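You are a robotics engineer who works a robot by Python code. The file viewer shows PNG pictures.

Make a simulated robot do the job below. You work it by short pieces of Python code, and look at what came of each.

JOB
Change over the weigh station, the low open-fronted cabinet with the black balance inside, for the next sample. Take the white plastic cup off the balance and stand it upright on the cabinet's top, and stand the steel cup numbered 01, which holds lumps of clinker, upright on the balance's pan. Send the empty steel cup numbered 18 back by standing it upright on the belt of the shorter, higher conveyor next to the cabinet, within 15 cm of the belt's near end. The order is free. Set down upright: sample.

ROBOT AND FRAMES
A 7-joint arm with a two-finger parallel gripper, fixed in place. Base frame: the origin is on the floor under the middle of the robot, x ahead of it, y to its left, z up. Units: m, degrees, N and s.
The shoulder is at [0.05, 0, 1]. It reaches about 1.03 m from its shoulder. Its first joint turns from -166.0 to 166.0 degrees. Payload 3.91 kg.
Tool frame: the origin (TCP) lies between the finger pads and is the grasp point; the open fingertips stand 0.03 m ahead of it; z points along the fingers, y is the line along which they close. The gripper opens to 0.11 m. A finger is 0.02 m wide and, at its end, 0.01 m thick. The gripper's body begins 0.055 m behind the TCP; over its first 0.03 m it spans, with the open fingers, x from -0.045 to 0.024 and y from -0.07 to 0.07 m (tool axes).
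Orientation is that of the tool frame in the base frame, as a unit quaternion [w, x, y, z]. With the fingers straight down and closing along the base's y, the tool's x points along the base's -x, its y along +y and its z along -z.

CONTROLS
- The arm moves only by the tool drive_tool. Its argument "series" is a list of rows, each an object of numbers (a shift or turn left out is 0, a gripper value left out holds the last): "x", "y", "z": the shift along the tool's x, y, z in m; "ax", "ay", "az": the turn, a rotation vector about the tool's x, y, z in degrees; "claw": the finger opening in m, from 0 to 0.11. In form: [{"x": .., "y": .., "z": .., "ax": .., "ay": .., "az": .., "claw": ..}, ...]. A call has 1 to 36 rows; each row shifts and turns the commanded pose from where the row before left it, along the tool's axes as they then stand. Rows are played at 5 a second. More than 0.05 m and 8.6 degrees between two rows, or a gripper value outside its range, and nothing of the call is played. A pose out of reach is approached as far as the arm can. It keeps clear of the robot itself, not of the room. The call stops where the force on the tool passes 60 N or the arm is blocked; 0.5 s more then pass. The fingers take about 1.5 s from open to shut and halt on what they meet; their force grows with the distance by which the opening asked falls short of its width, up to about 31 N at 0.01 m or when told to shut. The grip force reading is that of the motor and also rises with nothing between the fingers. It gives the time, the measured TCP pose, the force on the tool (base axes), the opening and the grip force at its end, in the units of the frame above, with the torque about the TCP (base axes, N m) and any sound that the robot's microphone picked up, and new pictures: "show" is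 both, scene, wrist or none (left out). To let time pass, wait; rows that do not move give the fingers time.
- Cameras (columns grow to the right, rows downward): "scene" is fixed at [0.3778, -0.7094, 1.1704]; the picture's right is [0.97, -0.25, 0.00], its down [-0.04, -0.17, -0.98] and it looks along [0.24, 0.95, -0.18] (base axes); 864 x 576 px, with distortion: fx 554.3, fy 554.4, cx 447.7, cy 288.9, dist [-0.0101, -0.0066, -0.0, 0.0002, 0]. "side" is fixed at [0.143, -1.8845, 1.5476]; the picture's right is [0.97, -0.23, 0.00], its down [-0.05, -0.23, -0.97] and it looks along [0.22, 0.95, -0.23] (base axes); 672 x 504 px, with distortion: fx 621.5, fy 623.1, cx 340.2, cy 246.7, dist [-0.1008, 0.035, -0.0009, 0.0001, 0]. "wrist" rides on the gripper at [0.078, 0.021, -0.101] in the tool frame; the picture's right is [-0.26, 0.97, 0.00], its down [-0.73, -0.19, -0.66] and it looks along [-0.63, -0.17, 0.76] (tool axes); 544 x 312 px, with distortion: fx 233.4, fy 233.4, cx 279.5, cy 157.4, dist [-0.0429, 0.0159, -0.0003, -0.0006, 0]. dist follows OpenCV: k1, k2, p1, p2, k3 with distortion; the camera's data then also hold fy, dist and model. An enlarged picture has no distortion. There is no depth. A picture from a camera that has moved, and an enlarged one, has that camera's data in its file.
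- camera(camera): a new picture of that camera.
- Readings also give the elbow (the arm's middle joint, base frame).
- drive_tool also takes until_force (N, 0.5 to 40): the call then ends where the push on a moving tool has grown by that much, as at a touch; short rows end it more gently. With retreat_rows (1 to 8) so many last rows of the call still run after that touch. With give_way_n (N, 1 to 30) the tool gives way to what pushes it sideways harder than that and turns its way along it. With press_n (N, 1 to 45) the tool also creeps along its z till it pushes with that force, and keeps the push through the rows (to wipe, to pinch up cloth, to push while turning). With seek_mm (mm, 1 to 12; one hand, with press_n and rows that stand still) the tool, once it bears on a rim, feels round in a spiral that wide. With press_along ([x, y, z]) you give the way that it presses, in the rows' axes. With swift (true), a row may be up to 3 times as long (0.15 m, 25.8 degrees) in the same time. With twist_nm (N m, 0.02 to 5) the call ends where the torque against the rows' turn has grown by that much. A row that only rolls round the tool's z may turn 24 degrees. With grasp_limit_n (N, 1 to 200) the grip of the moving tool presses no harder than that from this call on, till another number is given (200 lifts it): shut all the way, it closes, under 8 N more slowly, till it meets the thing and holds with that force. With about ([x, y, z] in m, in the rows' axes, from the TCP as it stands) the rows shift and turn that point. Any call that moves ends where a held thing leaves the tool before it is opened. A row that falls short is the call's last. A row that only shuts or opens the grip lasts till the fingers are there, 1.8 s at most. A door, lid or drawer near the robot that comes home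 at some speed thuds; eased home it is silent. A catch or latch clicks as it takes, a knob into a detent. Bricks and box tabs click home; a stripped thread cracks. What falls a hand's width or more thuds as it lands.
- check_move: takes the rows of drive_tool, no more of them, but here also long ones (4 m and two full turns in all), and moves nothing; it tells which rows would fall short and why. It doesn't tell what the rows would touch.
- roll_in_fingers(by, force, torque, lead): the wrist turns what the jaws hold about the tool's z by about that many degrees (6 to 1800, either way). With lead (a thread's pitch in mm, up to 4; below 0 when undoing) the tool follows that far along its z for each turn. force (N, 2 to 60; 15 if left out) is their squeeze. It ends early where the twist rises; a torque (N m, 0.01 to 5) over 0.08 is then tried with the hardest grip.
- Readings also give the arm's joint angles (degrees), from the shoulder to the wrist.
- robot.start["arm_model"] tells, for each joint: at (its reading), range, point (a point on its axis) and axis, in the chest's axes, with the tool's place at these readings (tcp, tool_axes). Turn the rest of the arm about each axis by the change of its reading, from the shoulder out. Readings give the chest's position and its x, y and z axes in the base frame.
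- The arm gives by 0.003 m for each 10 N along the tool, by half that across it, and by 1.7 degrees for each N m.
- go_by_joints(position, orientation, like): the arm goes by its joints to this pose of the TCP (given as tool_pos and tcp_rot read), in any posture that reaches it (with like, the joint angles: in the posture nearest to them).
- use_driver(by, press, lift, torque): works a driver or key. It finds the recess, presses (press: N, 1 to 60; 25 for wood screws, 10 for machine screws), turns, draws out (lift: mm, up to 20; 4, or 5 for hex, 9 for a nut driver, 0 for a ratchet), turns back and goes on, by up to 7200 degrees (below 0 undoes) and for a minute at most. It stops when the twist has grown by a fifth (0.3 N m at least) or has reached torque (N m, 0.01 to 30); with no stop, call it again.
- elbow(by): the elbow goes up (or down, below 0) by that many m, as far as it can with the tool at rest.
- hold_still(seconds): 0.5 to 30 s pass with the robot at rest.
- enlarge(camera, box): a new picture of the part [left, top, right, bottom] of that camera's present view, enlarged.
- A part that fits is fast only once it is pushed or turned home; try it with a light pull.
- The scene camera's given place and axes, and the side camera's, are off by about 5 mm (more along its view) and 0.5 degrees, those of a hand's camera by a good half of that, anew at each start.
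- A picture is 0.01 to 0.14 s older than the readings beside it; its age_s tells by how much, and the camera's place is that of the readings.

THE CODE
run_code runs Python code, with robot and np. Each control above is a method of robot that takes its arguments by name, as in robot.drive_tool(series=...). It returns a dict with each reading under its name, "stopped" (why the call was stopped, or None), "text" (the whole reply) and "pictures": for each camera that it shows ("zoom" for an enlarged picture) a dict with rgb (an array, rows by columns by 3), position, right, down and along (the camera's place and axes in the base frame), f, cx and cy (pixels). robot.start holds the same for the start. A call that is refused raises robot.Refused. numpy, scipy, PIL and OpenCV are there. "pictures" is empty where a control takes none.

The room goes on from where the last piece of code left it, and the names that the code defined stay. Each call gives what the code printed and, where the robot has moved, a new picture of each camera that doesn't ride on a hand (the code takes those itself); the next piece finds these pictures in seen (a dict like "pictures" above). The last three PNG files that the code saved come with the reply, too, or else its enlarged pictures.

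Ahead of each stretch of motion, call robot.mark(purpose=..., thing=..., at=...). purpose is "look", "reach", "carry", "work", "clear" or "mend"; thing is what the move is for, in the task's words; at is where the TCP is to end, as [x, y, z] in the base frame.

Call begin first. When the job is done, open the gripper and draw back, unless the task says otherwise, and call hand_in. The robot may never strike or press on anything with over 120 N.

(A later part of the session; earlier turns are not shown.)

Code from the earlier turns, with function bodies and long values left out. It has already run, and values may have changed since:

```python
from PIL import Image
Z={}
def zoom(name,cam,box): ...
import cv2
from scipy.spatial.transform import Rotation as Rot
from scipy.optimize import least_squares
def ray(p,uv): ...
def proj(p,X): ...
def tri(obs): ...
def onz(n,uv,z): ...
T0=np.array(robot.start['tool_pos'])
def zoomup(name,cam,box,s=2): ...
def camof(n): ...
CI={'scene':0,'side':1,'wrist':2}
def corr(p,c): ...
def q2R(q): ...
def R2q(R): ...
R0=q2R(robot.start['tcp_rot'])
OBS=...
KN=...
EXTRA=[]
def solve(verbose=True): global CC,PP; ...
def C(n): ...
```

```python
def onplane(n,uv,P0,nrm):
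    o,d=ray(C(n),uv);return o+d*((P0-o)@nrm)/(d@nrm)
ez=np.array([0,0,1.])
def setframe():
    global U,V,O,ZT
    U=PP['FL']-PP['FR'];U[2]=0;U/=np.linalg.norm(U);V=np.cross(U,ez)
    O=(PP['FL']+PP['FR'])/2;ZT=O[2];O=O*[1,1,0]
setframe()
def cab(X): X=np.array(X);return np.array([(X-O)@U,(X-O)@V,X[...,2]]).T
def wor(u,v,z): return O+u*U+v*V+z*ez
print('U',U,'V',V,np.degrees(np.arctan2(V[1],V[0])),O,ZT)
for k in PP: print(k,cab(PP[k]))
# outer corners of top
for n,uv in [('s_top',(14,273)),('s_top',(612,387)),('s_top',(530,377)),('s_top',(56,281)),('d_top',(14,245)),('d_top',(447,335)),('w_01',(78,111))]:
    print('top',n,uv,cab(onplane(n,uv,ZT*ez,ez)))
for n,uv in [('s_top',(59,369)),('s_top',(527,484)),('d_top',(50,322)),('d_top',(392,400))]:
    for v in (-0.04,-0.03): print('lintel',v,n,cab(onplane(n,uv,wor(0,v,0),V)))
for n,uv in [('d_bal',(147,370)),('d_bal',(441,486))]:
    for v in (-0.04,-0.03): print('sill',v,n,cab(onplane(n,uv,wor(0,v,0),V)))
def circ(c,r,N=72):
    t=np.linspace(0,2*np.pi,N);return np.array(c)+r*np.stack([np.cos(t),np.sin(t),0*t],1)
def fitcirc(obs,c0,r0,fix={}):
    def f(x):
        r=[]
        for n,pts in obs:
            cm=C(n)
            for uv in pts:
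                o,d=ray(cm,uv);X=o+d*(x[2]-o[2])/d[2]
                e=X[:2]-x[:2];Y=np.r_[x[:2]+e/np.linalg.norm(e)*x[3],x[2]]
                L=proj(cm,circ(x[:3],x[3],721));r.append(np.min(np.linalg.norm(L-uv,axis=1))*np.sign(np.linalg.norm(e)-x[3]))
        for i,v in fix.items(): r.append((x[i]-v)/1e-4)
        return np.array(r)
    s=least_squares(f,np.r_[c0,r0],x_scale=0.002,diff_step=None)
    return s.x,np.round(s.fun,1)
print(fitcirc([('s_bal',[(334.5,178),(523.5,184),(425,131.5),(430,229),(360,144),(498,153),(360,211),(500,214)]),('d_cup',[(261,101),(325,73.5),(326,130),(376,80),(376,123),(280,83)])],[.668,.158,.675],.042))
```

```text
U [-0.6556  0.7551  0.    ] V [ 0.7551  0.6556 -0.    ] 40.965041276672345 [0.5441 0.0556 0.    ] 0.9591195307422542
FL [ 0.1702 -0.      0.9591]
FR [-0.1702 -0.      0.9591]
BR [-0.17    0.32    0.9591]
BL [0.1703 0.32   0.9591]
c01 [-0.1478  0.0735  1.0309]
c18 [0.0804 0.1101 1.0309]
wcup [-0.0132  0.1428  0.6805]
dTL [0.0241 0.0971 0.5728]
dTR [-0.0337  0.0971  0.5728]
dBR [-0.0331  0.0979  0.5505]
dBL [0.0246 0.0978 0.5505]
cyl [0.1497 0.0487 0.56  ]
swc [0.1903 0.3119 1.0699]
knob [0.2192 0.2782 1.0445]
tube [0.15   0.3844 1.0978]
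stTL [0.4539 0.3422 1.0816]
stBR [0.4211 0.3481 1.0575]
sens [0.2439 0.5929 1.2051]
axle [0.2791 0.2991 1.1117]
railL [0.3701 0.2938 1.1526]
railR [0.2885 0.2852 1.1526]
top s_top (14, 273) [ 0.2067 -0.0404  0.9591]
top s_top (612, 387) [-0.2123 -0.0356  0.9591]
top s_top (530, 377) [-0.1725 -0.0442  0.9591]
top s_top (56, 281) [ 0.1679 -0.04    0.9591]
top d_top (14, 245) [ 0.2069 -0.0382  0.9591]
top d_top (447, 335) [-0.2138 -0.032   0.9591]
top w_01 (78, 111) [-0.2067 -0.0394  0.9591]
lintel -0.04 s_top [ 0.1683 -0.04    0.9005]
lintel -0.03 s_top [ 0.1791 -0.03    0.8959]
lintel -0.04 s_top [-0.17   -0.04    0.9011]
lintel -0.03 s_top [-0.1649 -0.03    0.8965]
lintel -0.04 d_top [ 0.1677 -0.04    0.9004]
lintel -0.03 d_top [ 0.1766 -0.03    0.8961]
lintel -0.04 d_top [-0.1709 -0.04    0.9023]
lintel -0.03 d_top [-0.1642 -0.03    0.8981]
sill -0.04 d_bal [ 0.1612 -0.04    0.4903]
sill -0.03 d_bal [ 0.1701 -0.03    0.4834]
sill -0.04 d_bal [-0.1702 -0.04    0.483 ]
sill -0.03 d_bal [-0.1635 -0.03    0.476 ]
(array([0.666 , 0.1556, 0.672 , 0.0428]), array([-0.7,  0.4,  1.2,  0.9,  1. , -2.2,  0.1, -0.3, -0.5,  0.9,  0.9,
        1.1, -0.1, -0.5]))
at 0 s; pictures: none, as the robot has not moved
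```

```python
WC=np.array([0.666,0.1556,0.672])
print(cab(WC))
print('wbot',fitcirc([('s_bal',[(430,356),(385,346),(470,349),(362,328),(495,328)])],[.666,.1556,.6],.03,fix={0:.666,1:.1556}))
print('pan',fitcirc([('s_bal',[(319,322),(425,384),(537,333),(350,365),(500,371),(335,290)])],[.666,.1556,.6],.052,fix={0:.666,1:.1556}))
print('c01',fitcirc([('s_top',[(544,192),(636,197),(590,186.5),(590,202)]),('w_01',[(243,203),(329,198),(286,168),(286,233)]),('d_top',[(417,197),(484,198),(450,189),(450,207)])],PP['c01'],.026))
print('c18',fitcirc([('s_top',[(267,152),(343,153),(305,147),(305,158)]),('w_fr',[(1012,300),(930,224),(729,370),(800,266),(920,436),(980,243)]),('d_top',[(214,146),(275,148),(244,139.5),(244,155)])],PP['c18'],.026))
def overlay(n,curves,out,s=1):
    im=Z[n]['rgb'].copy();cm=C(n)
    if s!=1: im=cv2.resize(im,None,fx=s,fy=s,interpolation=cv2.INTER_CUBIC)
    for cu in curves:
        L=(np.atleast_2d(proj(cm,cu))+.5)*s-.5
        cv2.polylines(im,[np.round(L*16).astype(np.int32)],False,(255,0,0),1,cv2.LINE_AA,4)
    Image.fromarray(im).save(out)
overlay('s_top',[circ(PP['c01'],.026),circ(PP['c18'],.026),circ(np.r_[PP['c01'][:2],ZT],.025),circ(np.r_[PP['c18'][:2],ZT],.025)],'o1.png')
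# conveyor
zr=PP['railL'][2]
for n,uv in [('d_belt',(79,215)),('d_belt',(671,60)),('d_belt',(168,229)),('d_belt',(671,86)),('d_conv',(608,97)),('d_conv',(608,116))]:
    print(n,uv,onplane(n,uv,zr*ez,ez))
```

```text
[-0.0044  0.1576  0.672 ]
wbot (array([0.666 , 0.1556, 0.6043, 0.0319]), array([ 0.2, -0.3,  0.1, -0.2,  0.2,  0.2, -0.1]))
pan (array([0.666 , 0.1556, 0.6014, 0.0495]), array([-0.1, -1.2,  2.1,  0.9, -1. , -1.5,  0.4, -0.1]))
c01 (array([ 0.6966, -0.008 ,  1.031 ,  0.026 ]), array([ 0.1, -0.5, -0.2, -0.6, -0.3, -0.2,  0.5,  0.9, -0.2, -0.1, -0.4,
        1.2]))
c18 (array([0.5743, 0.1874, 1.0311, 0.0258]), array([ 0.2,  0.5, -0.1, -0.3,  1.4,  0.5, -1. ,  1.5, -0.7, -1.7, -0.1,
        0.2,  0.5,  0.3]))
d_belt (79, 215) [0.5256 0.5305 1.1526]
d_belt (671, 60) [1.1721 1.2541 1.1526]
d_belt (168, 229) [0.5727 0.4613 1.1526]
d_belt (671, 86) [1.1158 1.0811 1.1526]
d_conv (608, 97) [1.4397 1.5464 1.1526]
d_conv (608, 116) [1.3589 1.3308 1.1526]
at 0 s; pictures: o1.png
```

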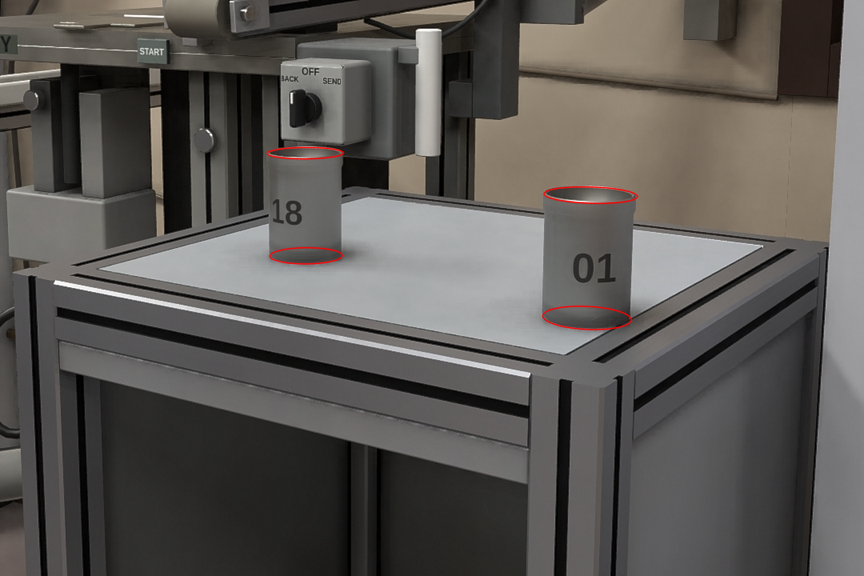

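```python
def plane_of(n,a,b):
    o,d1=ray(C(n),a);_,d2=ray(C(n),b);nr=np.cross(d1,d2);return o,nr/np.linalg.norm(nr)
def line3(A,B):
    o1,n1=plane_of(*A);o2,n2=plane_of(*B);d=np.cross(n1,n2);d/=np.linalg.norm(d)
    if d[0]<0:d=-d
    P=np.linalg.solve(np.array([n1,n2,d]),[n1@o1,n2@o2,d@PP['axle']])
    return P,d,np.degrees(np.arctan2(d[1],d[0])),np.degrees(np.arcsin(d[2]))
print('R rail lower edge',line3(('s_belt',(255,256),(745,185)),('d_belt',(176,269),(671,118))))
print('R rail top/outer',line3(('s_belt',(248,185),(862,113)),('d_belt',(175,235),(671,90))))
print('L rail top',line3(('s_belt',(85,172),(862,92)),('d_belt',(80,210),(671,58))))
print('slot',line3(('s_belt',(331,283),(746,222)),('d_belt',(216,275),(460,203))))
zoom('s_far','scene',[500,140,644,236])
zoom('d_far','side',[345,160,457,244])
```

```text
R rail lower edge (array([0.5812, 0.4684, 1.1255]), array([0.7845, 0.6167, 0.0648]), np.float64(38.168884072176134), np.float64(3.713001825920371))
R rail top/outer (array([0.5871, 0.4583, 1.1516]), array([0.7834, 0.6183, 0.0626]), np.float64(38.28211297093718), np.float64(3.589182335324307))
L rail top (array([0.5275, 0.5414, 1.1541]), array([0.8132, 0.5784, 0.0638]), np.float64(35.42350082954877), np.float64(3.6552238364976475))
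slot (array([0.5768, 0.4759, 1.1109]), array([0.7937, 0.6054, 0.0594]), np.float64(37.33627139677968), np.float64(3.4081095843159814))
s_far (576, 864, 3) {'position': array([ 0.3778, -0.7094,  1.1704]), 'right': array([ 0.9694, -0.2455,  0.    ]), 'down': array([-0.0443, -0.1749, -0.9836]), 'along': array([ 0.2415,  0.9535, -0.1804]), 'f': 3314.1, 'cx': -312.5, 'cy': 892.1, 'age_s': 0.036}
d_far (506, 672, 3) {'position': array([ 0.143 , -1.8845,  1.5476]), 'right': array([ 0.9743, -0.2251,  0.    ]), 'down': array([-0.0524, -0.2268, -0.9725]), 'along': array([ 0.2189,  0.9476, -0.2328]), 'f': 3708.6, 'cx': -28.8, 'cy': 520.0, 'age_s': 0.05}
at 0 s; pictures: s_far.png, d_far.png
```

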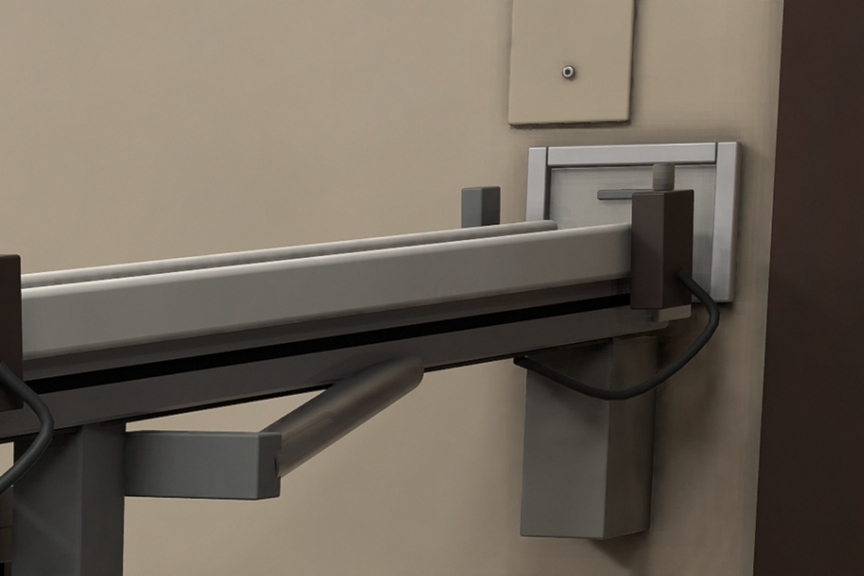

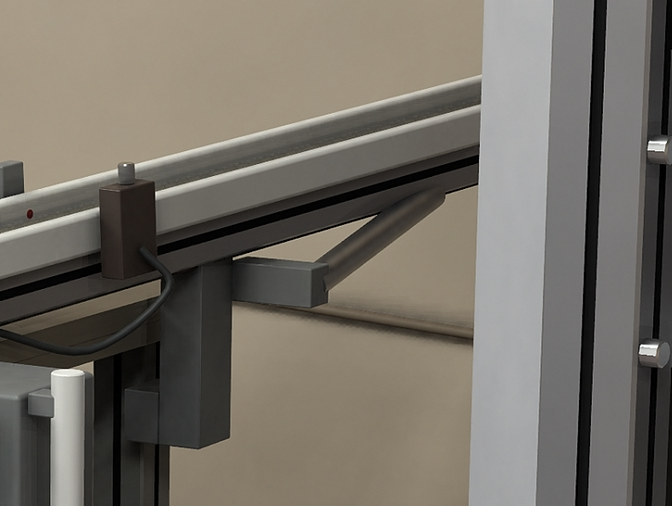

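```python
AM=robot.start['arm_model']
Q0=np.array(AM['at']);AP=np.array(AM['point'])+[0,0,1.0];AX=np.array(AM['axis']);AX/=np.linalg.norm(AX,axis=1)[:,None]
RNG=np.array(AM['range'])
TCP0=np.array(AM['tcp'])+[0,0,1.0];TR0=Rot.from_matrix(np.array(AM['tool_axes']).T).as_matrix()
def rodr(a,t):
    K=np.array([[0,-a[2],a[1]],[a[2],0,-a[0]],[-a[1],a[0],0]]);return np.eye(3)+np.sin(t)*K+(1-np.cos(t))*K@K
def fk(q,full=False):
    R=np.eye(3);t=np.zeros(3);pts=[];axs=[]
    for i in range(7):
        pts.append(R@AP[i]+t);axs.append(R@AX[i])
        Ri=rodr(AX[i],np.radians(q[i]-Q0[i]));ti=AP[i]-Ri@AP[i]
        t=R@ti+t;R=R@Ri
    p=R@TCP0+t;Rt=R@TR0
    return (p,Rt,np.array(pts),np.array(axs)) if full else (p,Rt)
def jac(q):
    p,R,pts,axs=fk(q,True)
    return p,R,pts,np.vstack([np.cross(axs,p-pts).T,axs.T])
def ik(p,R,q,it=60,qref=None,k=0.0):
    q=np.array(q,float)
    for _ in range(it):
        pc,Rc,pts,J=jac(q)
        e=np.r_[p-pc,Rot.from_matrix(R@Rc.T).as_rotvec()]
        Ji=J.T@np.linalg.inv(J@J.T+1e-5*np.eye(6))
        dq=Ji@e
        if qref is not None: dq+=k*(np.eye(7)-np.linalg.pinv(J)@J)@np.radians(qref-q)
        m=np.abs(dq).max()
        if m>0.2:dq*=0.2/m
        q=np.clip(q+np.degrees(dq),RNG[:,0],RNG[:,1])
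        if m<1e-5:break
    pc,Rc=fk(q)
    return q,np.linalg.norm(pc-p)+0.2*np.linalg.norm(Rot.from_matrix(R@Rc.T).as_rotvec())
def ori(head,pitch,flip=False):
    h=np.radians(head);a=np.radians(pitch)
    z=np.array([np.cos(h)*np.cos(a),np.sin(h)*np.cos(a),-np.sin(a)]);y=np.array([-np.sin(h),np.cos(h),0])
    if flip:y=-y
    return np.stack([np.cross(y,z),y,z],1)
def rows_of(poses,p,R):
    rows=[]
    for P,Rn,*c in poses:
        d=R.T@(P-p);rv=np.degrees(Rot.from_matrix(R.T@Rn).as_rotvec())
        r=dict(x=float(d[0]),y=float(d[1]),z=float(d[2]),ax=float(rv[0]),ay=float(rv[1]),az=float(rv[2]))
        if c and c[0] is not None:r['claw']=float(c[0])
        rows.append(r);p,R=P,Rn
    return rows
print(fk(np.zeros(7),True)[2], fk(np.zeros(7))[0])
r=robot.check_move(series=rows_of([(np.array([.45,.0,1.1]),ori(20,50)),(wor(0,-.15,.7),ori(41,25)),(wor(0,.158,.64),ori(41,25))],T0,R0))
print(r)
```

```text
[[ 0.05    0.      0.8202]
 [ 0.05    0.      1.0002]
 [ 0.05    0.      1.1262]
 [ 0.0896 -0.      1.4202]
 [ 0.0499 -0.      1.5482]
 [ 0.0499  0.      1.8202]
 [ 0.0499  0.      1.8902]] [ 0.05   -0.      2.0252]
{'stopped': None, 'text': 'would fall short: row 2, 3 (row 2: joint 4 at its end (1 is at the shoulder); short by 0.303 m and 25.0 degrees; another posture of the arm reaches the last pose)', 'would fall short': 'row 2, 3 (row 2: joint 4 at its end (1 is at the shoulder); short by 0.303 m and 25.0 degrees; another posture of the arm reaches the last pose)', 'pictures': {}}
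at 0 s; pictures: scene, side
```

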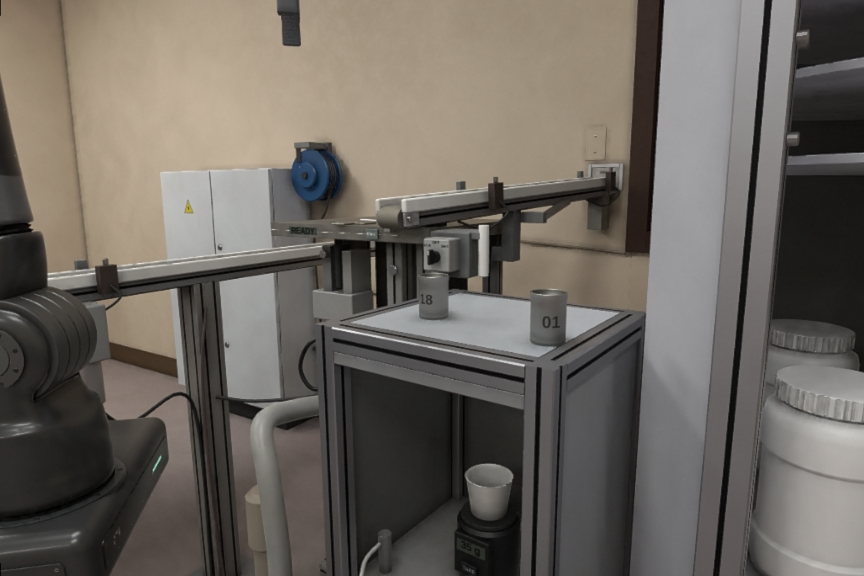

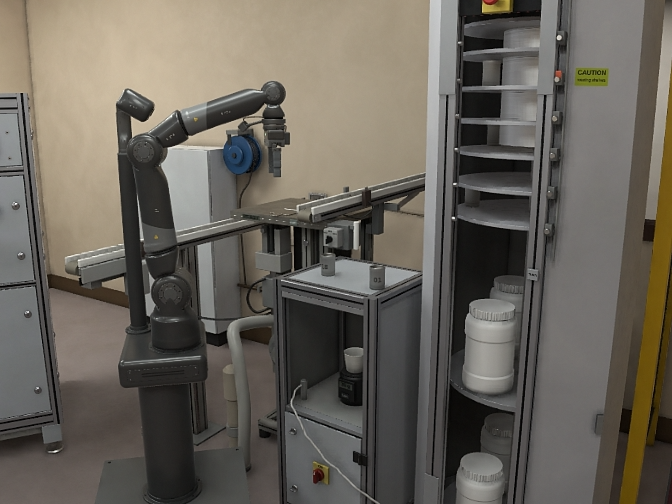

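```python
SH=np.array([.05,0,1.0002])
def swivel(q):
    _,_,pts,_=fk(q,True);W=pts[5];E=pts[3];a=(W-SH)/np.linalg.norm(W-SH)
    up=ez-a*(a@ez);up/=np.linalg.norm(up);right=np.cross(a,up)
    return np.degrees(np.arctan2((E-SH)@right,(E-SH)@up))
def ik_sw(p,R,sw,q):
    def f(x):
        pc,Rc=fk(x);return np.r_[(pc-p)*1000,np.degrees(Rot.from_matrix(Rc@R.T).as_rotvec())*3,swivel(x)-sw]
    s=least_squares(f,np.clip(q,RNG[:,0]+.01,RNG[:,1]-.01),bounds=(RNG[:,0],RNG[:,1]));return s.x,np.abs(s.fun).max()
# boxes in the cabinet frame
BOX={'top':((-.212,-.042,.90),(.212,.362,.960)),'left':((.168,-.042,0),(.212,.362,.96)),'right':((-.212,-.042,0),(-.168,.362,.96)),
'floor':((-.212,-.06,0),(.212,.362,.487)),'back':((-.212,.32,0),(.212,.362,.96)),'bal':((-.065,.085,.48),(.058,.22,.602)),'cyl':((.135,.035,.48),(.165,.065,.562)),
'switch':((.13,.27,.98),(.28,.45,1.10)),'table':((.40,.28,0),(.9,.9,1.10))}
def spheres(q,op=0.11):
    p,R,pts,axs=fk(q,True);S=[]
    for t in np.linspace(0,1,8): S.append(('upper',pts[1]+(pts[3]-pts[1])*t,.065))
    S.append(('elbow',pts[3],.085))
    for t in np.linspace(0,1,4): S.append(('fore0',pts[3]+(pts[4]-pts[3])*t,.06))
    for t in np.linspace(0,1,10): S.append(('fore',pts[4]+(pts[5]-pts[4])*t,.047))
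    S.append(('wrist',pts[5],.055))
    for z in(-.16,-.13,-.11): S.append(('flange',p+R@[0,0,z],.04))
    for y in(-.05,-.025,0,.025,.05):
        for x in(-.025,.005):
            for z in(-.073,-.095): S.append(('body',p+R@[x,y,z],.025))
    S.append(('cam',p+R@[.09,.024,-.116],.021))
    for s in(-1,1):
        for z in(.022,0,-.02,-.04): S.append(('finger',p+R@[0,s*(op/2+.006),z],.012))
    return S
def clear(q,op=.11,skip=()):
    S=spheres(q,op);X=cab(np.array([s[1] for s in S]));r=np.array([s[2] for s in S]);best=(9,)
    for b,(lo,hi) in BOX.items():
        d=np.linalg.norm(np.maximum(0,np.maximum(np.array(lo)-X,X-np.array(hi))),axis=1)-r
        for i,s in enumerate(S):
            if s[0] in skip:d[i]=9
        i=d.argmin()
        if d[i]<best[0]:best=(round(float(d[i]),3),b,S[i][0])
    return best
np.set_printoptions(precision=3,suppress=True,linewidth=170)
for head in(25,41,55):
  for pitch in(30,38):
    for sw in(0,30,45,60,75):
        R=ori(head,pitch);p=np.r_[WC[:2],.66]-.008*R[:,2]
        q,e=ik_sw(p,R,sw,[20,80,-sw,90,0,-40,0])
        print(head,pitch,sw,q.round(0),round(e,1),clear(q,skip=('finger','body','cam')),fk(q,True)[2][3])
```

```text
25 30 0 [-10.  62.  -0. 114. -16. -56.   1.] 0.0 (-0.047, 'top', 'fore') [0.434 0.066 1.163]
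25 30 30 [ 16.  68.  29. 114. -12. -50. -30.] 0.0 (-0.02, 'top', 'fore') [ 0.442 -0.096  1.125]
25 30 45 [ 27.  75.  41. 114.  -9. -47. -47.] 0.0 (0.004, 'top', 'fore') [ 0.43  -0.166  1.079]
25 30 60 [ 36.  84.  51. 114.  -5. -46. -64.] 0.0 (0.031, 'top', 'fore') [ 0.409 -0.221  1.019]
25 30 75 [ 43.  94.  59. 114.   0. -45. -82.] 0.0 (0.057, 'top', 'fore') [ 0.379 -0.259  0.95 ]
25 38 0 [-10.  59.  -0. 114. -16. -45.   3.] 0.0 (-0.047, 'top', 'fore') [0.424 0.068 1.183]
25 38 30 [ 16.  65.  30. 114.  -4. -40. -35.] 0.0 (-0.04, 'top', 'fore') [ 0.436 -0.093  1.143]
25 38 45 [ 27.  73.  43. 114.   3. -40. -55.] 0.0 (-0.019, 'top', 'fore') [ 0.428 -0.162  1.097]
25 38 60 [ 35.  82.  53. 114.  10. -42. -74.] 0.0 (0.006, 'top', 'fore') [ 0.41  -0.217  1.036]
25 38 75 [ 42.  92.  62. 114.  16. -45. -93.] 0.0 (0.03, 'top', 'fore') [ 0.385 -0.254  0.965]
41 30 0 [ -4.  63.  -0. 111. -40. -55.   5.] 0.0 (-0.047, 'top', 'fore') [0.44  0.028 1.159]
41 30 30 [ 21.  69.  29. 111. -37. -39. -22.] 0.0 (-0.006, 'top', 'fore') [ 0.433 -0.13   1.121]
41 30 45 [ 32.  76.  41. 111. -30. -32. -40.] 0.0 (0.017, 'top', 'fore') [ 0.416 -0.196  1.076]
41 30 60 [ 40.  84.  51. 111. -18. -26. -64.] 0.0 (0.042, 'top', 'fore') [ 0.391 -0.248  1.018]
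41 30 75 [ 47.  94.  60. 111.   1. -24. -93.] 0.0 (0.063, 'top', 'fore') [ 0.36  -0.282  0.95 ]
41 38 0 [ -5.  60.  -0. 110. -41. -44.   8.] 0.0 (-0.047, 'top', 'fore') [0.431 0.035 1.178]
41 38 30 [ 21.  66.  30. 110. -30. -29. -26.] 0.0 (-0.028, 'top', 'fore') [ 0.429 -0.122  1.139]
41 38 45 [ 31.  73.  43. 110. -14. -24. -52.] 0.0 (-0.007, 'top', 'fore') [ 0.416 -0.189  1.094]
41 38 60 [ 39.  82.  54. 110.   6. -23. -84.] 0.0 (0.016, 'top', 'fore') [ 0.395 -0.241  1.034]
41 38 75 [  46.   92.   63.  110.   25.  -27. -113.] 0.0 (0.036, 'top', 'fore') [ 0.368 -0.274  0.964]
55 30 0 [ -1.  64.   0. 105. -61. -54.  11.] 0.0 (-0.045, 'top', 'fore') [0.444 0.003 1.151]
55 30 30 [ 24.  70.  29. 105. -67. -32.  -4.] 0.0 (-0.004, 'top', 'fore') [ 0.428 -0.147  1.115]
55 30 45 [ 34.  76.  41. 105. -66. -21. -15.] 0.0 (0.019, 'top', 'fore') [ 0.409 -0.21   1.071]
55 30 60 [ 42.  85.  52. 105. -52. -10. -39.] 0.0 (0.043, 'top', 'fore') [ 0.383 -0.258  1.014]
55 30 75 [  48.   95.   62.  105.   27.   -7. -127.] 0.0 (0.058, 'right', 'fore') [ 0.353 -0.288  0.948]
55 38 0 [ -2.  61.   0. 105. -64. -45.  16.] 0.0 (-0.047, 'top', 'fore') [0.436 0.013 1.17 ]
55 38 30 [ 23.  67.  30. 105. -65. -23.  -3.] 0.0 (-0.026, 'top', 'fore') [ 0.426 -0.138  1.133]
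55 38 45 [ 33.  74.  43. 105. -54. -12. -24.] 0.0 (-0.005, 'top', 'fore') [ 0.41  -0.201  1.088]
55 38 60 [  41.   83.   54.  105.   14.   -7. -101.] 0.0 (0.016, 'top', 'fore') [ 0.389 -0.25   1.03 ]
55 38 75 [  47.   93.   64.  105.   59.  -15. -156.] 0.0 (0.035, 'top', 'fore') [ 0.363 -0.281  0.963]
at 0 s; pictures: none, as the robot has not moved
```

```python
from scipy.interpolate import CubicSpline,PchipInterpolator
def hp_of(R):
    y=R[:,1];head=np.degrees(np.arctan2(-y[0],y[1]));h=np.radians(head)
    pitch=np.degrees(np.arctan2(-R[2,2],R[0,2]*np.cos(h)+R[1,2]*np.sin(h)));return head,pitch
def path(wps,vmax=0.20,wmax=35,acc=0.35,smooth='pchip',nmax=36):
    # wps: rows of [x,y,z,head,pitch]; returns list of (P,R) at 5 Hz with eased ends
    W=np.array(wps,float)
    def seglen(D): return np.maximum(np.linalg.norm(D[:,:3],axis=1),np.linalg.norm(D[:,3:],axis=1)*vmax/wmax)
    s=np.r_[0,np.cumsum(seglen(np.diff(W,axis=0)))]
    f=(PchipInterpolator(s,W) if smooth=='pchip' else CubicSpline(s,W,bc_type='natural')) if len(W)>2 else (lambda t:W[0]+np.outer(t/s[-1],W[1]-W[0]))
    t=np.linspace(0,s[-1],600);D=f(t);L=np.r_[0,np.cumsum(seglen(np.diff(D,axis=0)))]
    v=np.minimum(vmax,np.sqrt(2*acc*np.maximum(1e-5,np.minimum(L,L[-1]-L))))
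    T=np.r_[0,np.cumsum(np.diff(L)/(.5*(v[1:]+v[:-1])))]
    n=int(np.ceil(T[-1]/0.2));tt=np.linspace(0,T[-1],n+1)[1:]
    X=np.stack([np.interp(tt,T,D[:,i]) for i in range(5)],1)
    return [(x[:3],ori(x[3],x[4])) for x in X]
def sim(poses,q,p,R,sub=2,**kw):
    out=[]
    for P,Rn,*_ in poses:
        rv=Rot.from_matrix(R.T@Rn).as_rotvec()
        for k in range(1,sub+1):
            q,e=ik(p+(P-p)*k/sub,R@Rot.from_rotvec(rv*k/sub).as_matrix(),q,**kw)
        p,R=P,Rn;out.append((q,e))
    return out
def show(out,every=2,op=.11,skip=()):
    for i,(q,e) in enumerate(out):
        if i%every==0 or i==len(out)-1: print(i,q.round(0),'sw',round(swivel(q)),'e',round(e,4),clear(q,op,skip))
def wp(p,h,a): return list(p)+[h,a]
C18=np.array([.5745,.188,ZT]);C01=np.array([.6965,-.008,ZT])
H1,A1=35,52
G18=C18+[0,0,.049]-.012*ori(H1,A1)[:,2]
PRE18=G18-.085*ori(H1,A1)[:,2]
p1=path([wp(T0,0,90),wp(PRE18-.09*ori(H1,A1)[:,2]+[0,-.01,.02],28,60),wp(PRE18,H1,A1)])
o1=sim(p1,Q0,T0,R0);show(o1)
p2=path([wp(PRE18,H1,A1),wp(G18,H1,A1)],vmax=.1);o2=sim(p2,o1[-1][0],*p1[-1]);show(o2,9)
HB=np.array([.60,.535,1.24])
p3=path([wp(G18,H1,A1),wp(G18+[0,.003,.05],H1,A1),wp([.56,.31,1.2],37,A1-2),wp([.565,.47,1.25],39,A1-3.6),wp(HB,39,A1-3.6)])
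o3=sim(p3,o2[-1][0],*p2[-1]);show(o3)
print(robot.check_move(series=rows_of(p1+p2,T0,R0))['text'])
print(robot.check_move(series=rows_of((p1+p2+p3)[1::2],T0,R0))['text'])
```

```text
0 [  5. -13.  -2.  86.  -0. 106.  -8.] sw 1 e 0.0 (0.311, 'top', 'upper')
2 [  2. -15.   0.  93.   1.  95.  -9.] sw 0 e 0.0 (0.311, 'top', 'upper')
4 [ -1. -16.   3. 103.   4.  78. -12.] sw -1 e 0.0 (0.291, 'top', 'finger')
6 [ -4. -15.   4. 111.   8.  61. -18.] sw -2 e 0.0 (0.234, 'top', 'finger')
8 [ -7. -12.   3. 118.  14.  45. -26.] sw -1 e 0.0 (0.176, 'top', 'finger')
10 [-11.  -6.   1. 123.  25.  31. -40.] sw 0 e 0.0 (0.118, 'top', 'finger')
12 [-12.  -3.  -0. 124.  32.  26. -48.] sw 0 e 0.0 (0.095, 'top', 'finger')
0 [-13.  -2.   0. 124.  33.  26. -48.] sw 0 e 0.0 (0.09, 'top', 'finger')
5 [-13.   8.   2. 122.  43.  17. -57.] sw 0 e 0.0 (0.028, 'top', 'finger')
0 [-13.   8.   2. 122.  41.  18. -55.] sw 0 e 0.0 (0.036, 'top', 'finger')
2 [-17.   4.  -1. 117.  29.  25. -42.] sw 0 e 0.0 (0.091, 'top', 'finger')
4 [-21.   2.  -0. 110.  18.  31. -27.] sw 0 e 0.0 (0.11, 'switch', 'finger')
6 [-26.   3.   3. 102.   9.  36. -14.] sw 0 e 0.0 (0.099, 'switch', 'finger')
8 [-31.   8.   5.  92.   2.  39.  -3.] sw 1 e 0.0 (0.103, 'switch', 'finger')
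10 [-37.  14.   6.  81.  -5.  43.   5.] sw 2 e 0.0 (0.119, 'switch', 'finger')
12 [-41.  24.   5.  68.  -9.  47.  10.] sw 3 e 0.0 (0.117, 'switch', 'finger')
14 [-42.  28.   5.  62.  -9.  49.  10.] sw 3 e 0.0 (0.112, 'switch', 'finger')
every row is in reach
every row is in reach
at 0 s; pictures: scene, side
```

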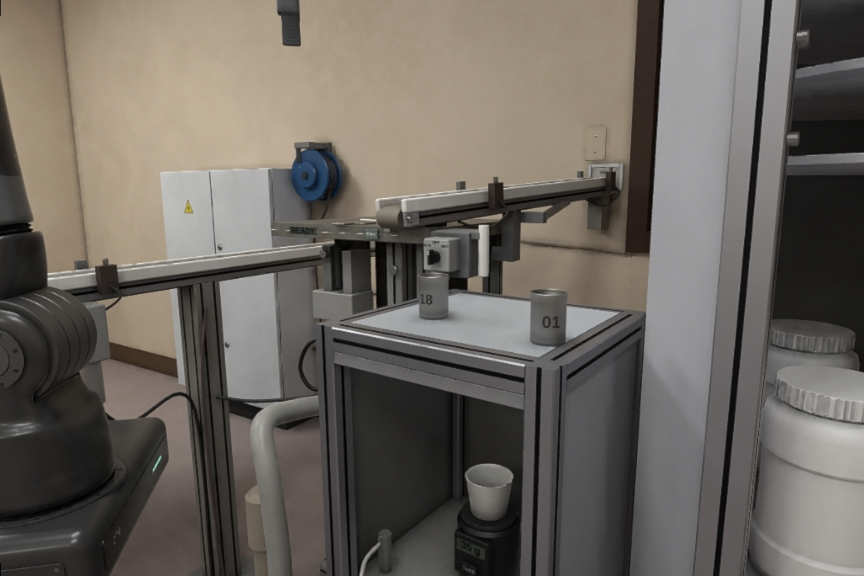

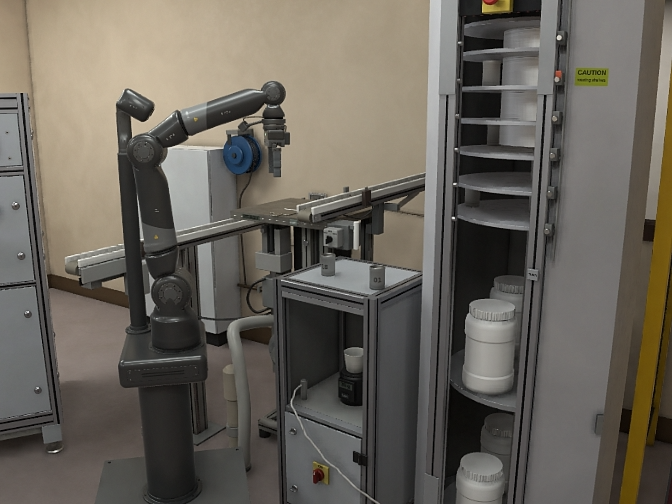

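```python
LOG=[]
ST=dict(p=T0.copy(),R=R0.copy(),q=Q0.copy())   # commanded pose, last joints
def fl(v): return [round(float(x),4) for x in v]
def run(poses,claw=None,**kw):
    poses=[(a[0],a[1],(a[2] if len(a)>2 else claw)) for a in poses]
    rows=rows_of(poses,ST['p'],ST['R'])
    r=robot.drive_tool(series=rows,**kw)
    LOG.append(dict(p0=ST['p'].copy(),R0=ST['R'].copy(),q0=ST['q'].copy(),poses=poses,q=np.array(r['joint angles'])))
    ST['q']=np.array(r['joint angles'],float);ST['r']=r
    pm,Rm=np.array(r['tool_pos']),q2R(r['tcp_rot'])
    if r['stopped'] is None: ST['p'],ST['R']=poses[-1][0].copy(),poses[-1][1].copy()
    else: ST['p'],ST['R']=pm,Rm
    print(r['text'])
    print('err mm',((pm-poses[-1][0])*1000).round(1),'deg',np.degrees(Rot.from_matrix(Rm@poses[-1][1].T).as_rotvec()).round(2),'swivel',round(swivel(ST['q']),1))
    return r
def cur(): return wp(ST['p'],*hp_of(ST['R']))
def wrist(name,s=2):
    p=dict(robot.camera(camera='wrist')['pictures']['wrist'])
    im=cv2.resize(p['rgb'],None,fx=s,fy=s,interpolation=cv2.INTER_CUBIC)
    p['rgb']=im;p['f']*=s;p['fy']*=s;p['cx']=(p['cx']+.5)*s-.5;p['cy']=(p['cy']+.5)*s-.5
    Z[name]=p;Image.fromarray(im).save(name+'.png');return p
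H1,A1=26,55
zt=ori(H1,A1)[:,2]
G18=C18+[0,0,.049]-.012*zt
PRE18=G18-.085*zt
p1=path([wp(T0,0,90),wp(PRE18-.09*zt+[0,-.012,.015],21,62),wp(PRE18,H1,A1)])
o1=sim(p1,Q0,T0,R0);print(o1[-1][0])
robot.mark(purpose='reach',thing='steel cup 18',at=fl(G18))
r=run([(P,R,c) for (P,R),c in zip(p1,np.linspace(.11,.085,len(p1)))])
wrist('w_a')
overlay('w_a',[circ(C18+[0,0,.072],.026),circ(C18,.025),circ(C01+[0,0,.072],.026),np.array([PP[k] for k in('FL','BL','BR','FR')])],'o1.png')
```

```text
[ -7.839  -2.771   8.795 122.812  13.193  25.861 -19.384]
clock: 3.0
tool_pos: [0.5263, 0.1635, 1.0895]
tcp_rot: [0.292, -0.215, 0.93, 0.067]
contact_force: [0.3, 0.6, 1.3]
wrist_torque: [0.01, 0.02, -0.01]
opening: 0.085
grip_force: 0.0
joint angles: [-8.1, -2.7, 8.4, 122.3, 13.0, 26.6, -19.4]
elbow: [0.0693, 0.0088, 1.4207]
joints allow a turn about the tool's z of: [190.0, -150.0]
chest position: [0.0003, 0.0009, 0.9994]
chest axes: [[1.0, 0.0, -0.0001], [0.0, 1.0, 0.0], [0.0001, 0.0, 1.0]]
err mm [ 1.8 -0.1  1.9] deg [-0.11  0.11  0.02] swivel -0.5
at 3 s; pictures: scene, side, w_a.png, o1.png
```

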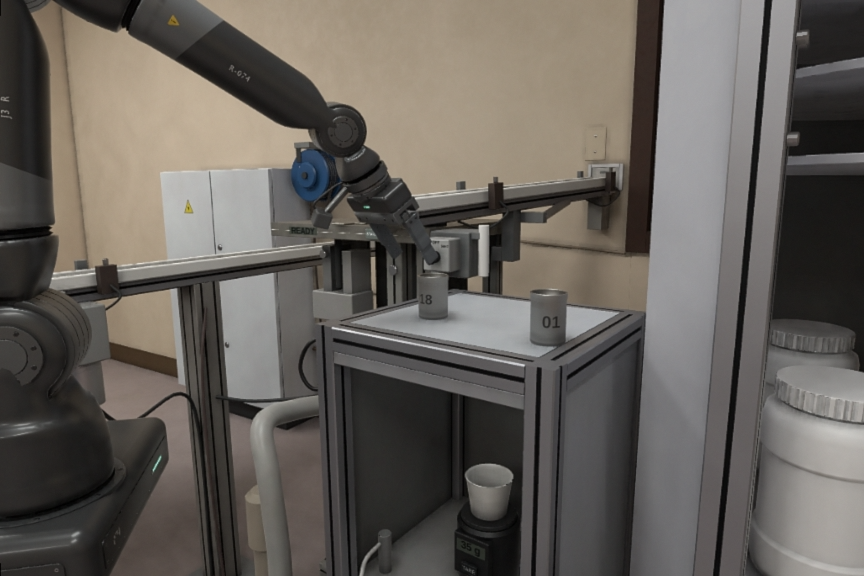

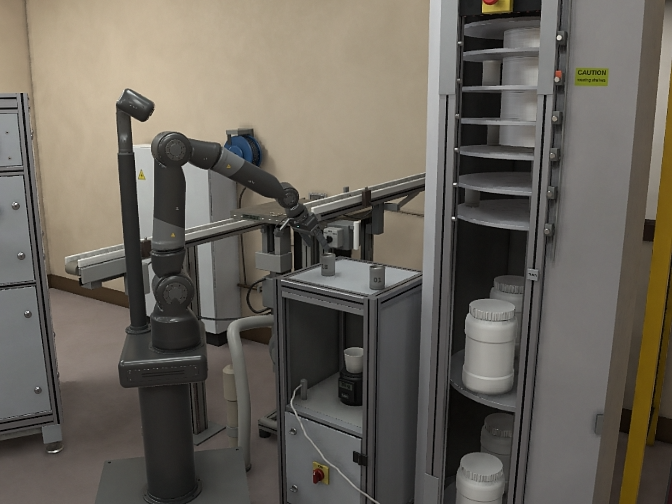

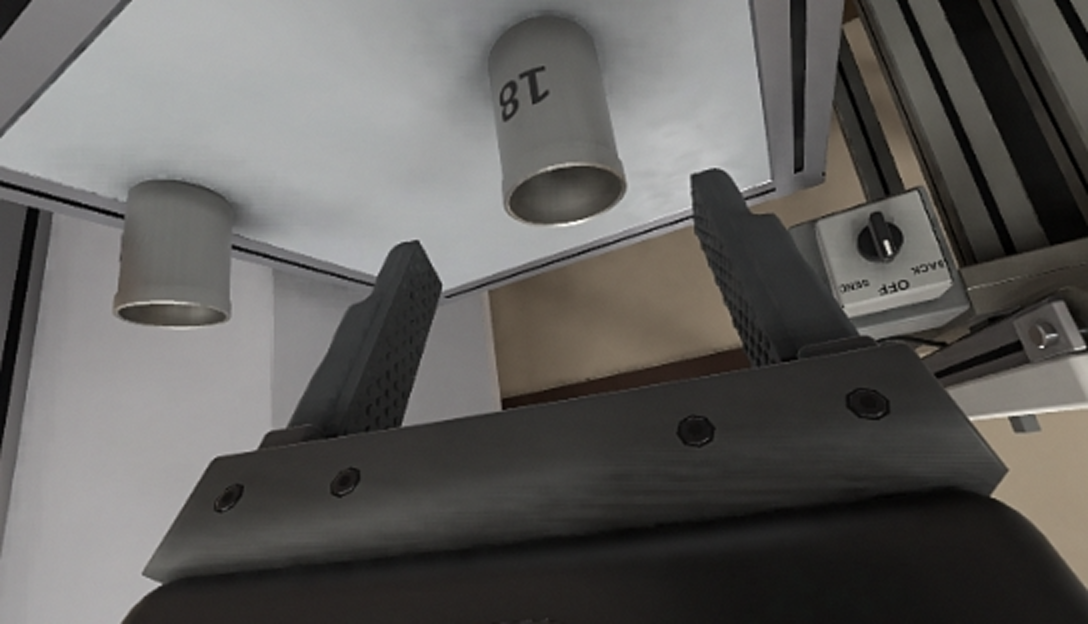

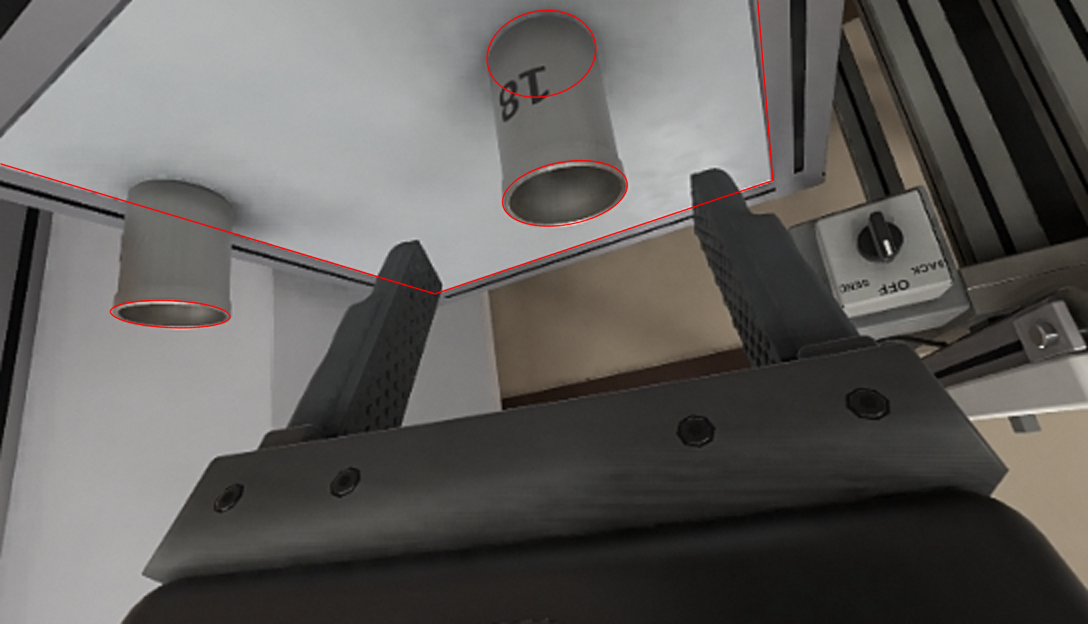

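```python
zoomup('w_a2','wrist',[400,85,544,225])
zoom('s_g2','scene',[340,180,484,276])
print(proj(C('w_a2'),np.array([PP[k] for k in('axle','knob','swc','BL')])))
r=ST['r'];T1=np.array(r['tool_pos']);R1=q2R(r['tcp_rot'])
def fingers(T,R,op):
    cu=[]
    for s in(-1,1):
        cu.append(np.array([T+R@[x,s*(op/2+.0007),z] for x,z in[(-.01,-.03),(-.01,.03),(.01,.03),(.01,-.03)]]))
    return cu
overlay('s_g2',fingers(T1,R1,.085),'o1.png')
```

```text
s_g2 (576, 864, 3) {'position': array([ 0.378, -0.709,  1.17 ]), 'right': array([ 0.969, -0.245,  0.   ]), 'down': array([-0.044, -0.175, -0.984]), 'along': array([ 0.241,  0.954, -0.18 ]), 'f': 3322.7, 'cx': 646.2, 'cy': 653.1, 'age_s': 0.024}
[[908.258 366.702]
 [561.044 171.317]
 [459.617 305.861]
 [299.443  26.8  ]]
at 3 s; pictures: w_a2.png, s_g2.png, o1.png
```

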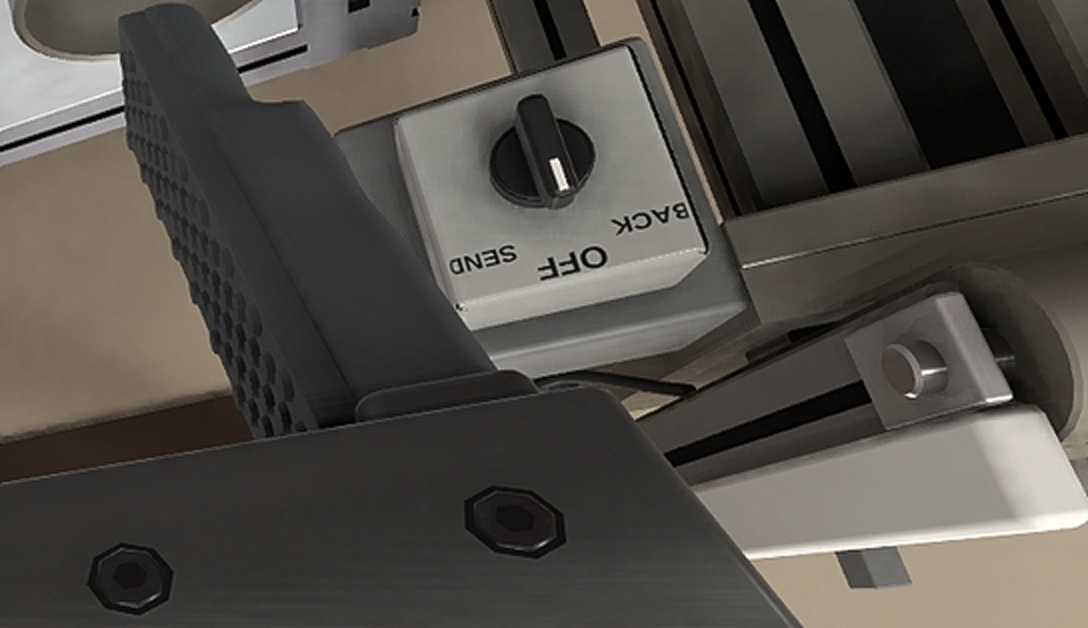

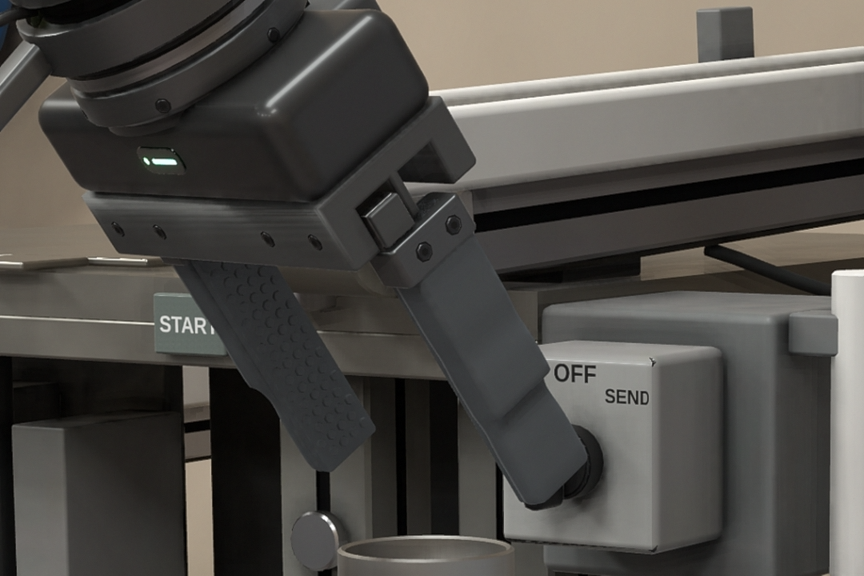

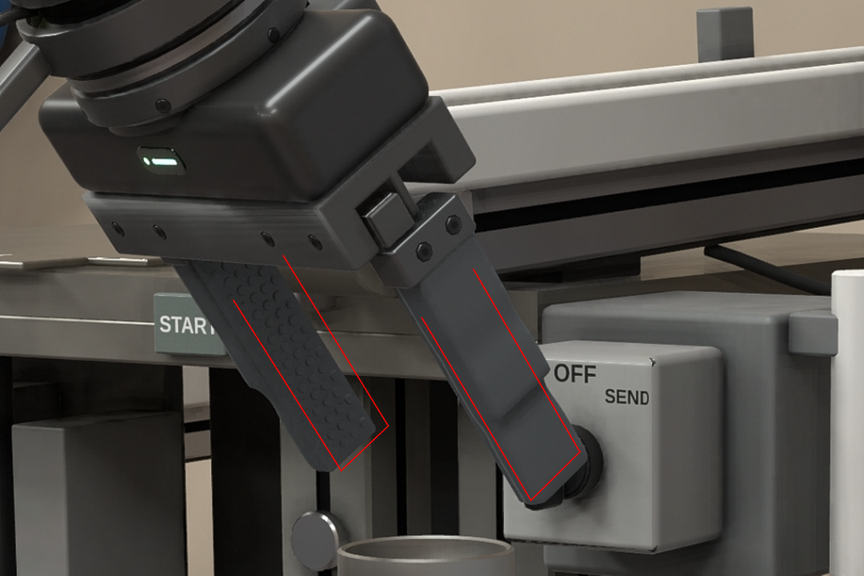

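```python
OBS['axle'].append(('w_a2',(902,371),3))
OBS['knob'].append(('w_a2',(559,175),3))
OBS['swc'].append(('w_a2',(460,307),3))
OBS['BL'].append(('w_a',(773,181),1.5))
OBS['c18'].append(('w_a',(565,194),1.5))
OBS['c01'].append(('w_a',(171,313.5),1.5))
KN+= [('s_g2',T1,R1,(-0.01,0.0425,0.03),(377,429),4),('s_g2',T1,R1,(0.01,0.0425,0.03),(330,474),4),
      ('s_g2',T1,R1,(-0.01,-0.0515,0.03),(590,461),5),('s_g2',T1,R1,(0.01,-0.0515,0.03),(537,508),5),
      ('w_a',T1,R1,(0.01,-0.0425,0.03),(417,239),2),('w_a',T1,R1,(-0.01,-0.0425,0.03),(442,289),2),('w_a',T1,R1,(0.01,0.0425,0.03),(692,174),2)]
np.set_printoptions(precision=4,suppress=True,linewidth=170)
solve();setframe()
print(fk(ST['q'])[0],T1)
overlay('s_g2',fingers(T1,R1,.085),'o1.png')
```

```text
cost 24.932873455907878 [('KNw_a', array([-1.9,  1.5]))]
[ 0.51 -0.23 -0.11] [-1.5  2.8 -4.3]
[ 0.53  0.04 -0.12] [-4.6  1.4  1. ]
[-0.45  0.16 -0.08] [ 2.2 -1.2  4.3]
dw,dT [ 0.0005 -0.0015  0.0003 -0.0009]
FL [0.4333 0.1838 0.9592] [0.9 1.4 0.9]
FR [ 0.6566 -0.073   0.9592] [1.3 1.1 0.9]
BR [0.8985 0.1375 0.9592] [1.7 1.7 0.9]
BL [0.6753 0.3943 0.9592] [1.4 1.8 0.9]
c01 [ 0.697  -0.0082  1.0309] [1.1 0.9 0.7]
c18 [0.575  0.1883 1.0307] [0.9 0.8 0.6]
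wcup [0.6627 0.1396 0.6803] [ 6.1 18.1 10.1]
dTL [0.604  0.1381 0.5722] [2.  5.7 3.8]
dTR [0.642  0.0945 0.5722] [2.2 5.5 3.8]
dBR [0.6423 0.0955 0.5498] [2.2 5.3 3.8]
dBL [0.6044 0.139  0.5498] [2.  5.5 3.8]
cyl [0.4851 0.2014 0.559 ] [1.5 4.4 2.9]
swc [0.6553 0.4033 1.0704] [1.2 1.7 0.7]
knob [0.6112 0.4029 1.045 ] [1.1 1.7 0.7]
tube [0.7365 0.4202 1.0987] [1.4 2.  0.8]
stTL [0.5054 0.6199 1.0821] [ 1.8 11.1  1.4]
stBR [0.5313 0.5987 1.0581] [ 2.  11.9  1.6]
sens [0.8314 0.6252 1.2066] [3.1 8.5 1. ]
axle [0.5867 0.458  1.1125] [1.4 3.3 0.7]
railL [0.5234 0.5252 1.153 ] [ 2.3 14.   1.1]
railR [0.5704 0.4588 1.153 ] [ 2.7 13.7  1.1]
[0.5257 0.163  1.0898] [0.5263 0.1635 1.0895]
at 3 s; pictures: o1.png
```

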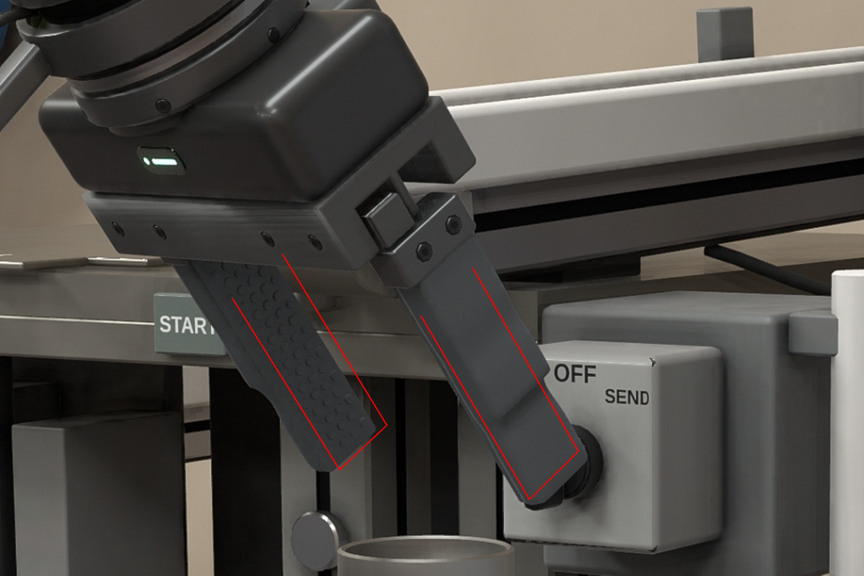

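```python
def sync():
    r=ST['r'];ST['p']=np.array(r['tool_pos']);ST['R']=q2R(r['tcp_rot'])
def sync_p():
    ST['p']=np.array(ST['r']['tool_pos'])
sync_p()
C18=np.r_[PP['c18'][:2],.960];C01=np.r_[PP['c01'][:2],.960]
G18=C18+[0,0,.046]-.014*zt
p2=path([cur(),wp(G18,H1,A1)],vmax=.10,acc=.25)
poses=[(P,R,.085) for P,R in p2[:-1]]+[(p2[-1][0],p2[-1][1],.075),(p2[-1][0],p2[-1][1],0.0)]
r=run(poses,grasp_limit_n=20)
wrist('w_b')
zoom('s_g3','scene',[360,230,504,326])
```

```text
clock: 7.8
tool_pos: [0.5669, 0.1831, 1.0159]
tcp_rot: [0.296, -0.215, 0.928, 0.067]
contact_force: [0.3, 1.1, 0.3]
wrist_torque: [0.0, 0.0, 0.0]
opening: 0.0003
grip_force: 17.4
joint angles: [-9.0, 8.3, 9.5, 121.6, 12.1, 15.6, -18.8]
elbow: [0.1489, 0.0208, 1.4089]
joints allow a turn about the tool's z of: [240.0, -220.0]
chest position: [0.0002, 0.0009, 0.9994]
chest axes: [[1.0, 0.0, 0.0], [0.0, 1.0, 0.0], [0.0, 0.0, 1.0]]
err mm [-0.8 -1.7 -1.6] deg [-0.   -0.38  0.04] swivel 1.5
s_g3 (576, 864, 3) {'position': array([ 0.3778, -0.7094,  1.1704]), 'right': array([ 0.9694, -0.2455,  0.    ]), 'down': array([-0.0443, -0.1749, -0.9836]), 'along': array([ 0.2415,  0.9535, -0.1804]), 'f': 3322.7, 'cx': 526.1, 'cy': 353.3, 'age_s': 0.039}
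at 8 s; pictures: scene, side, w_b.png, s_g3.png
```

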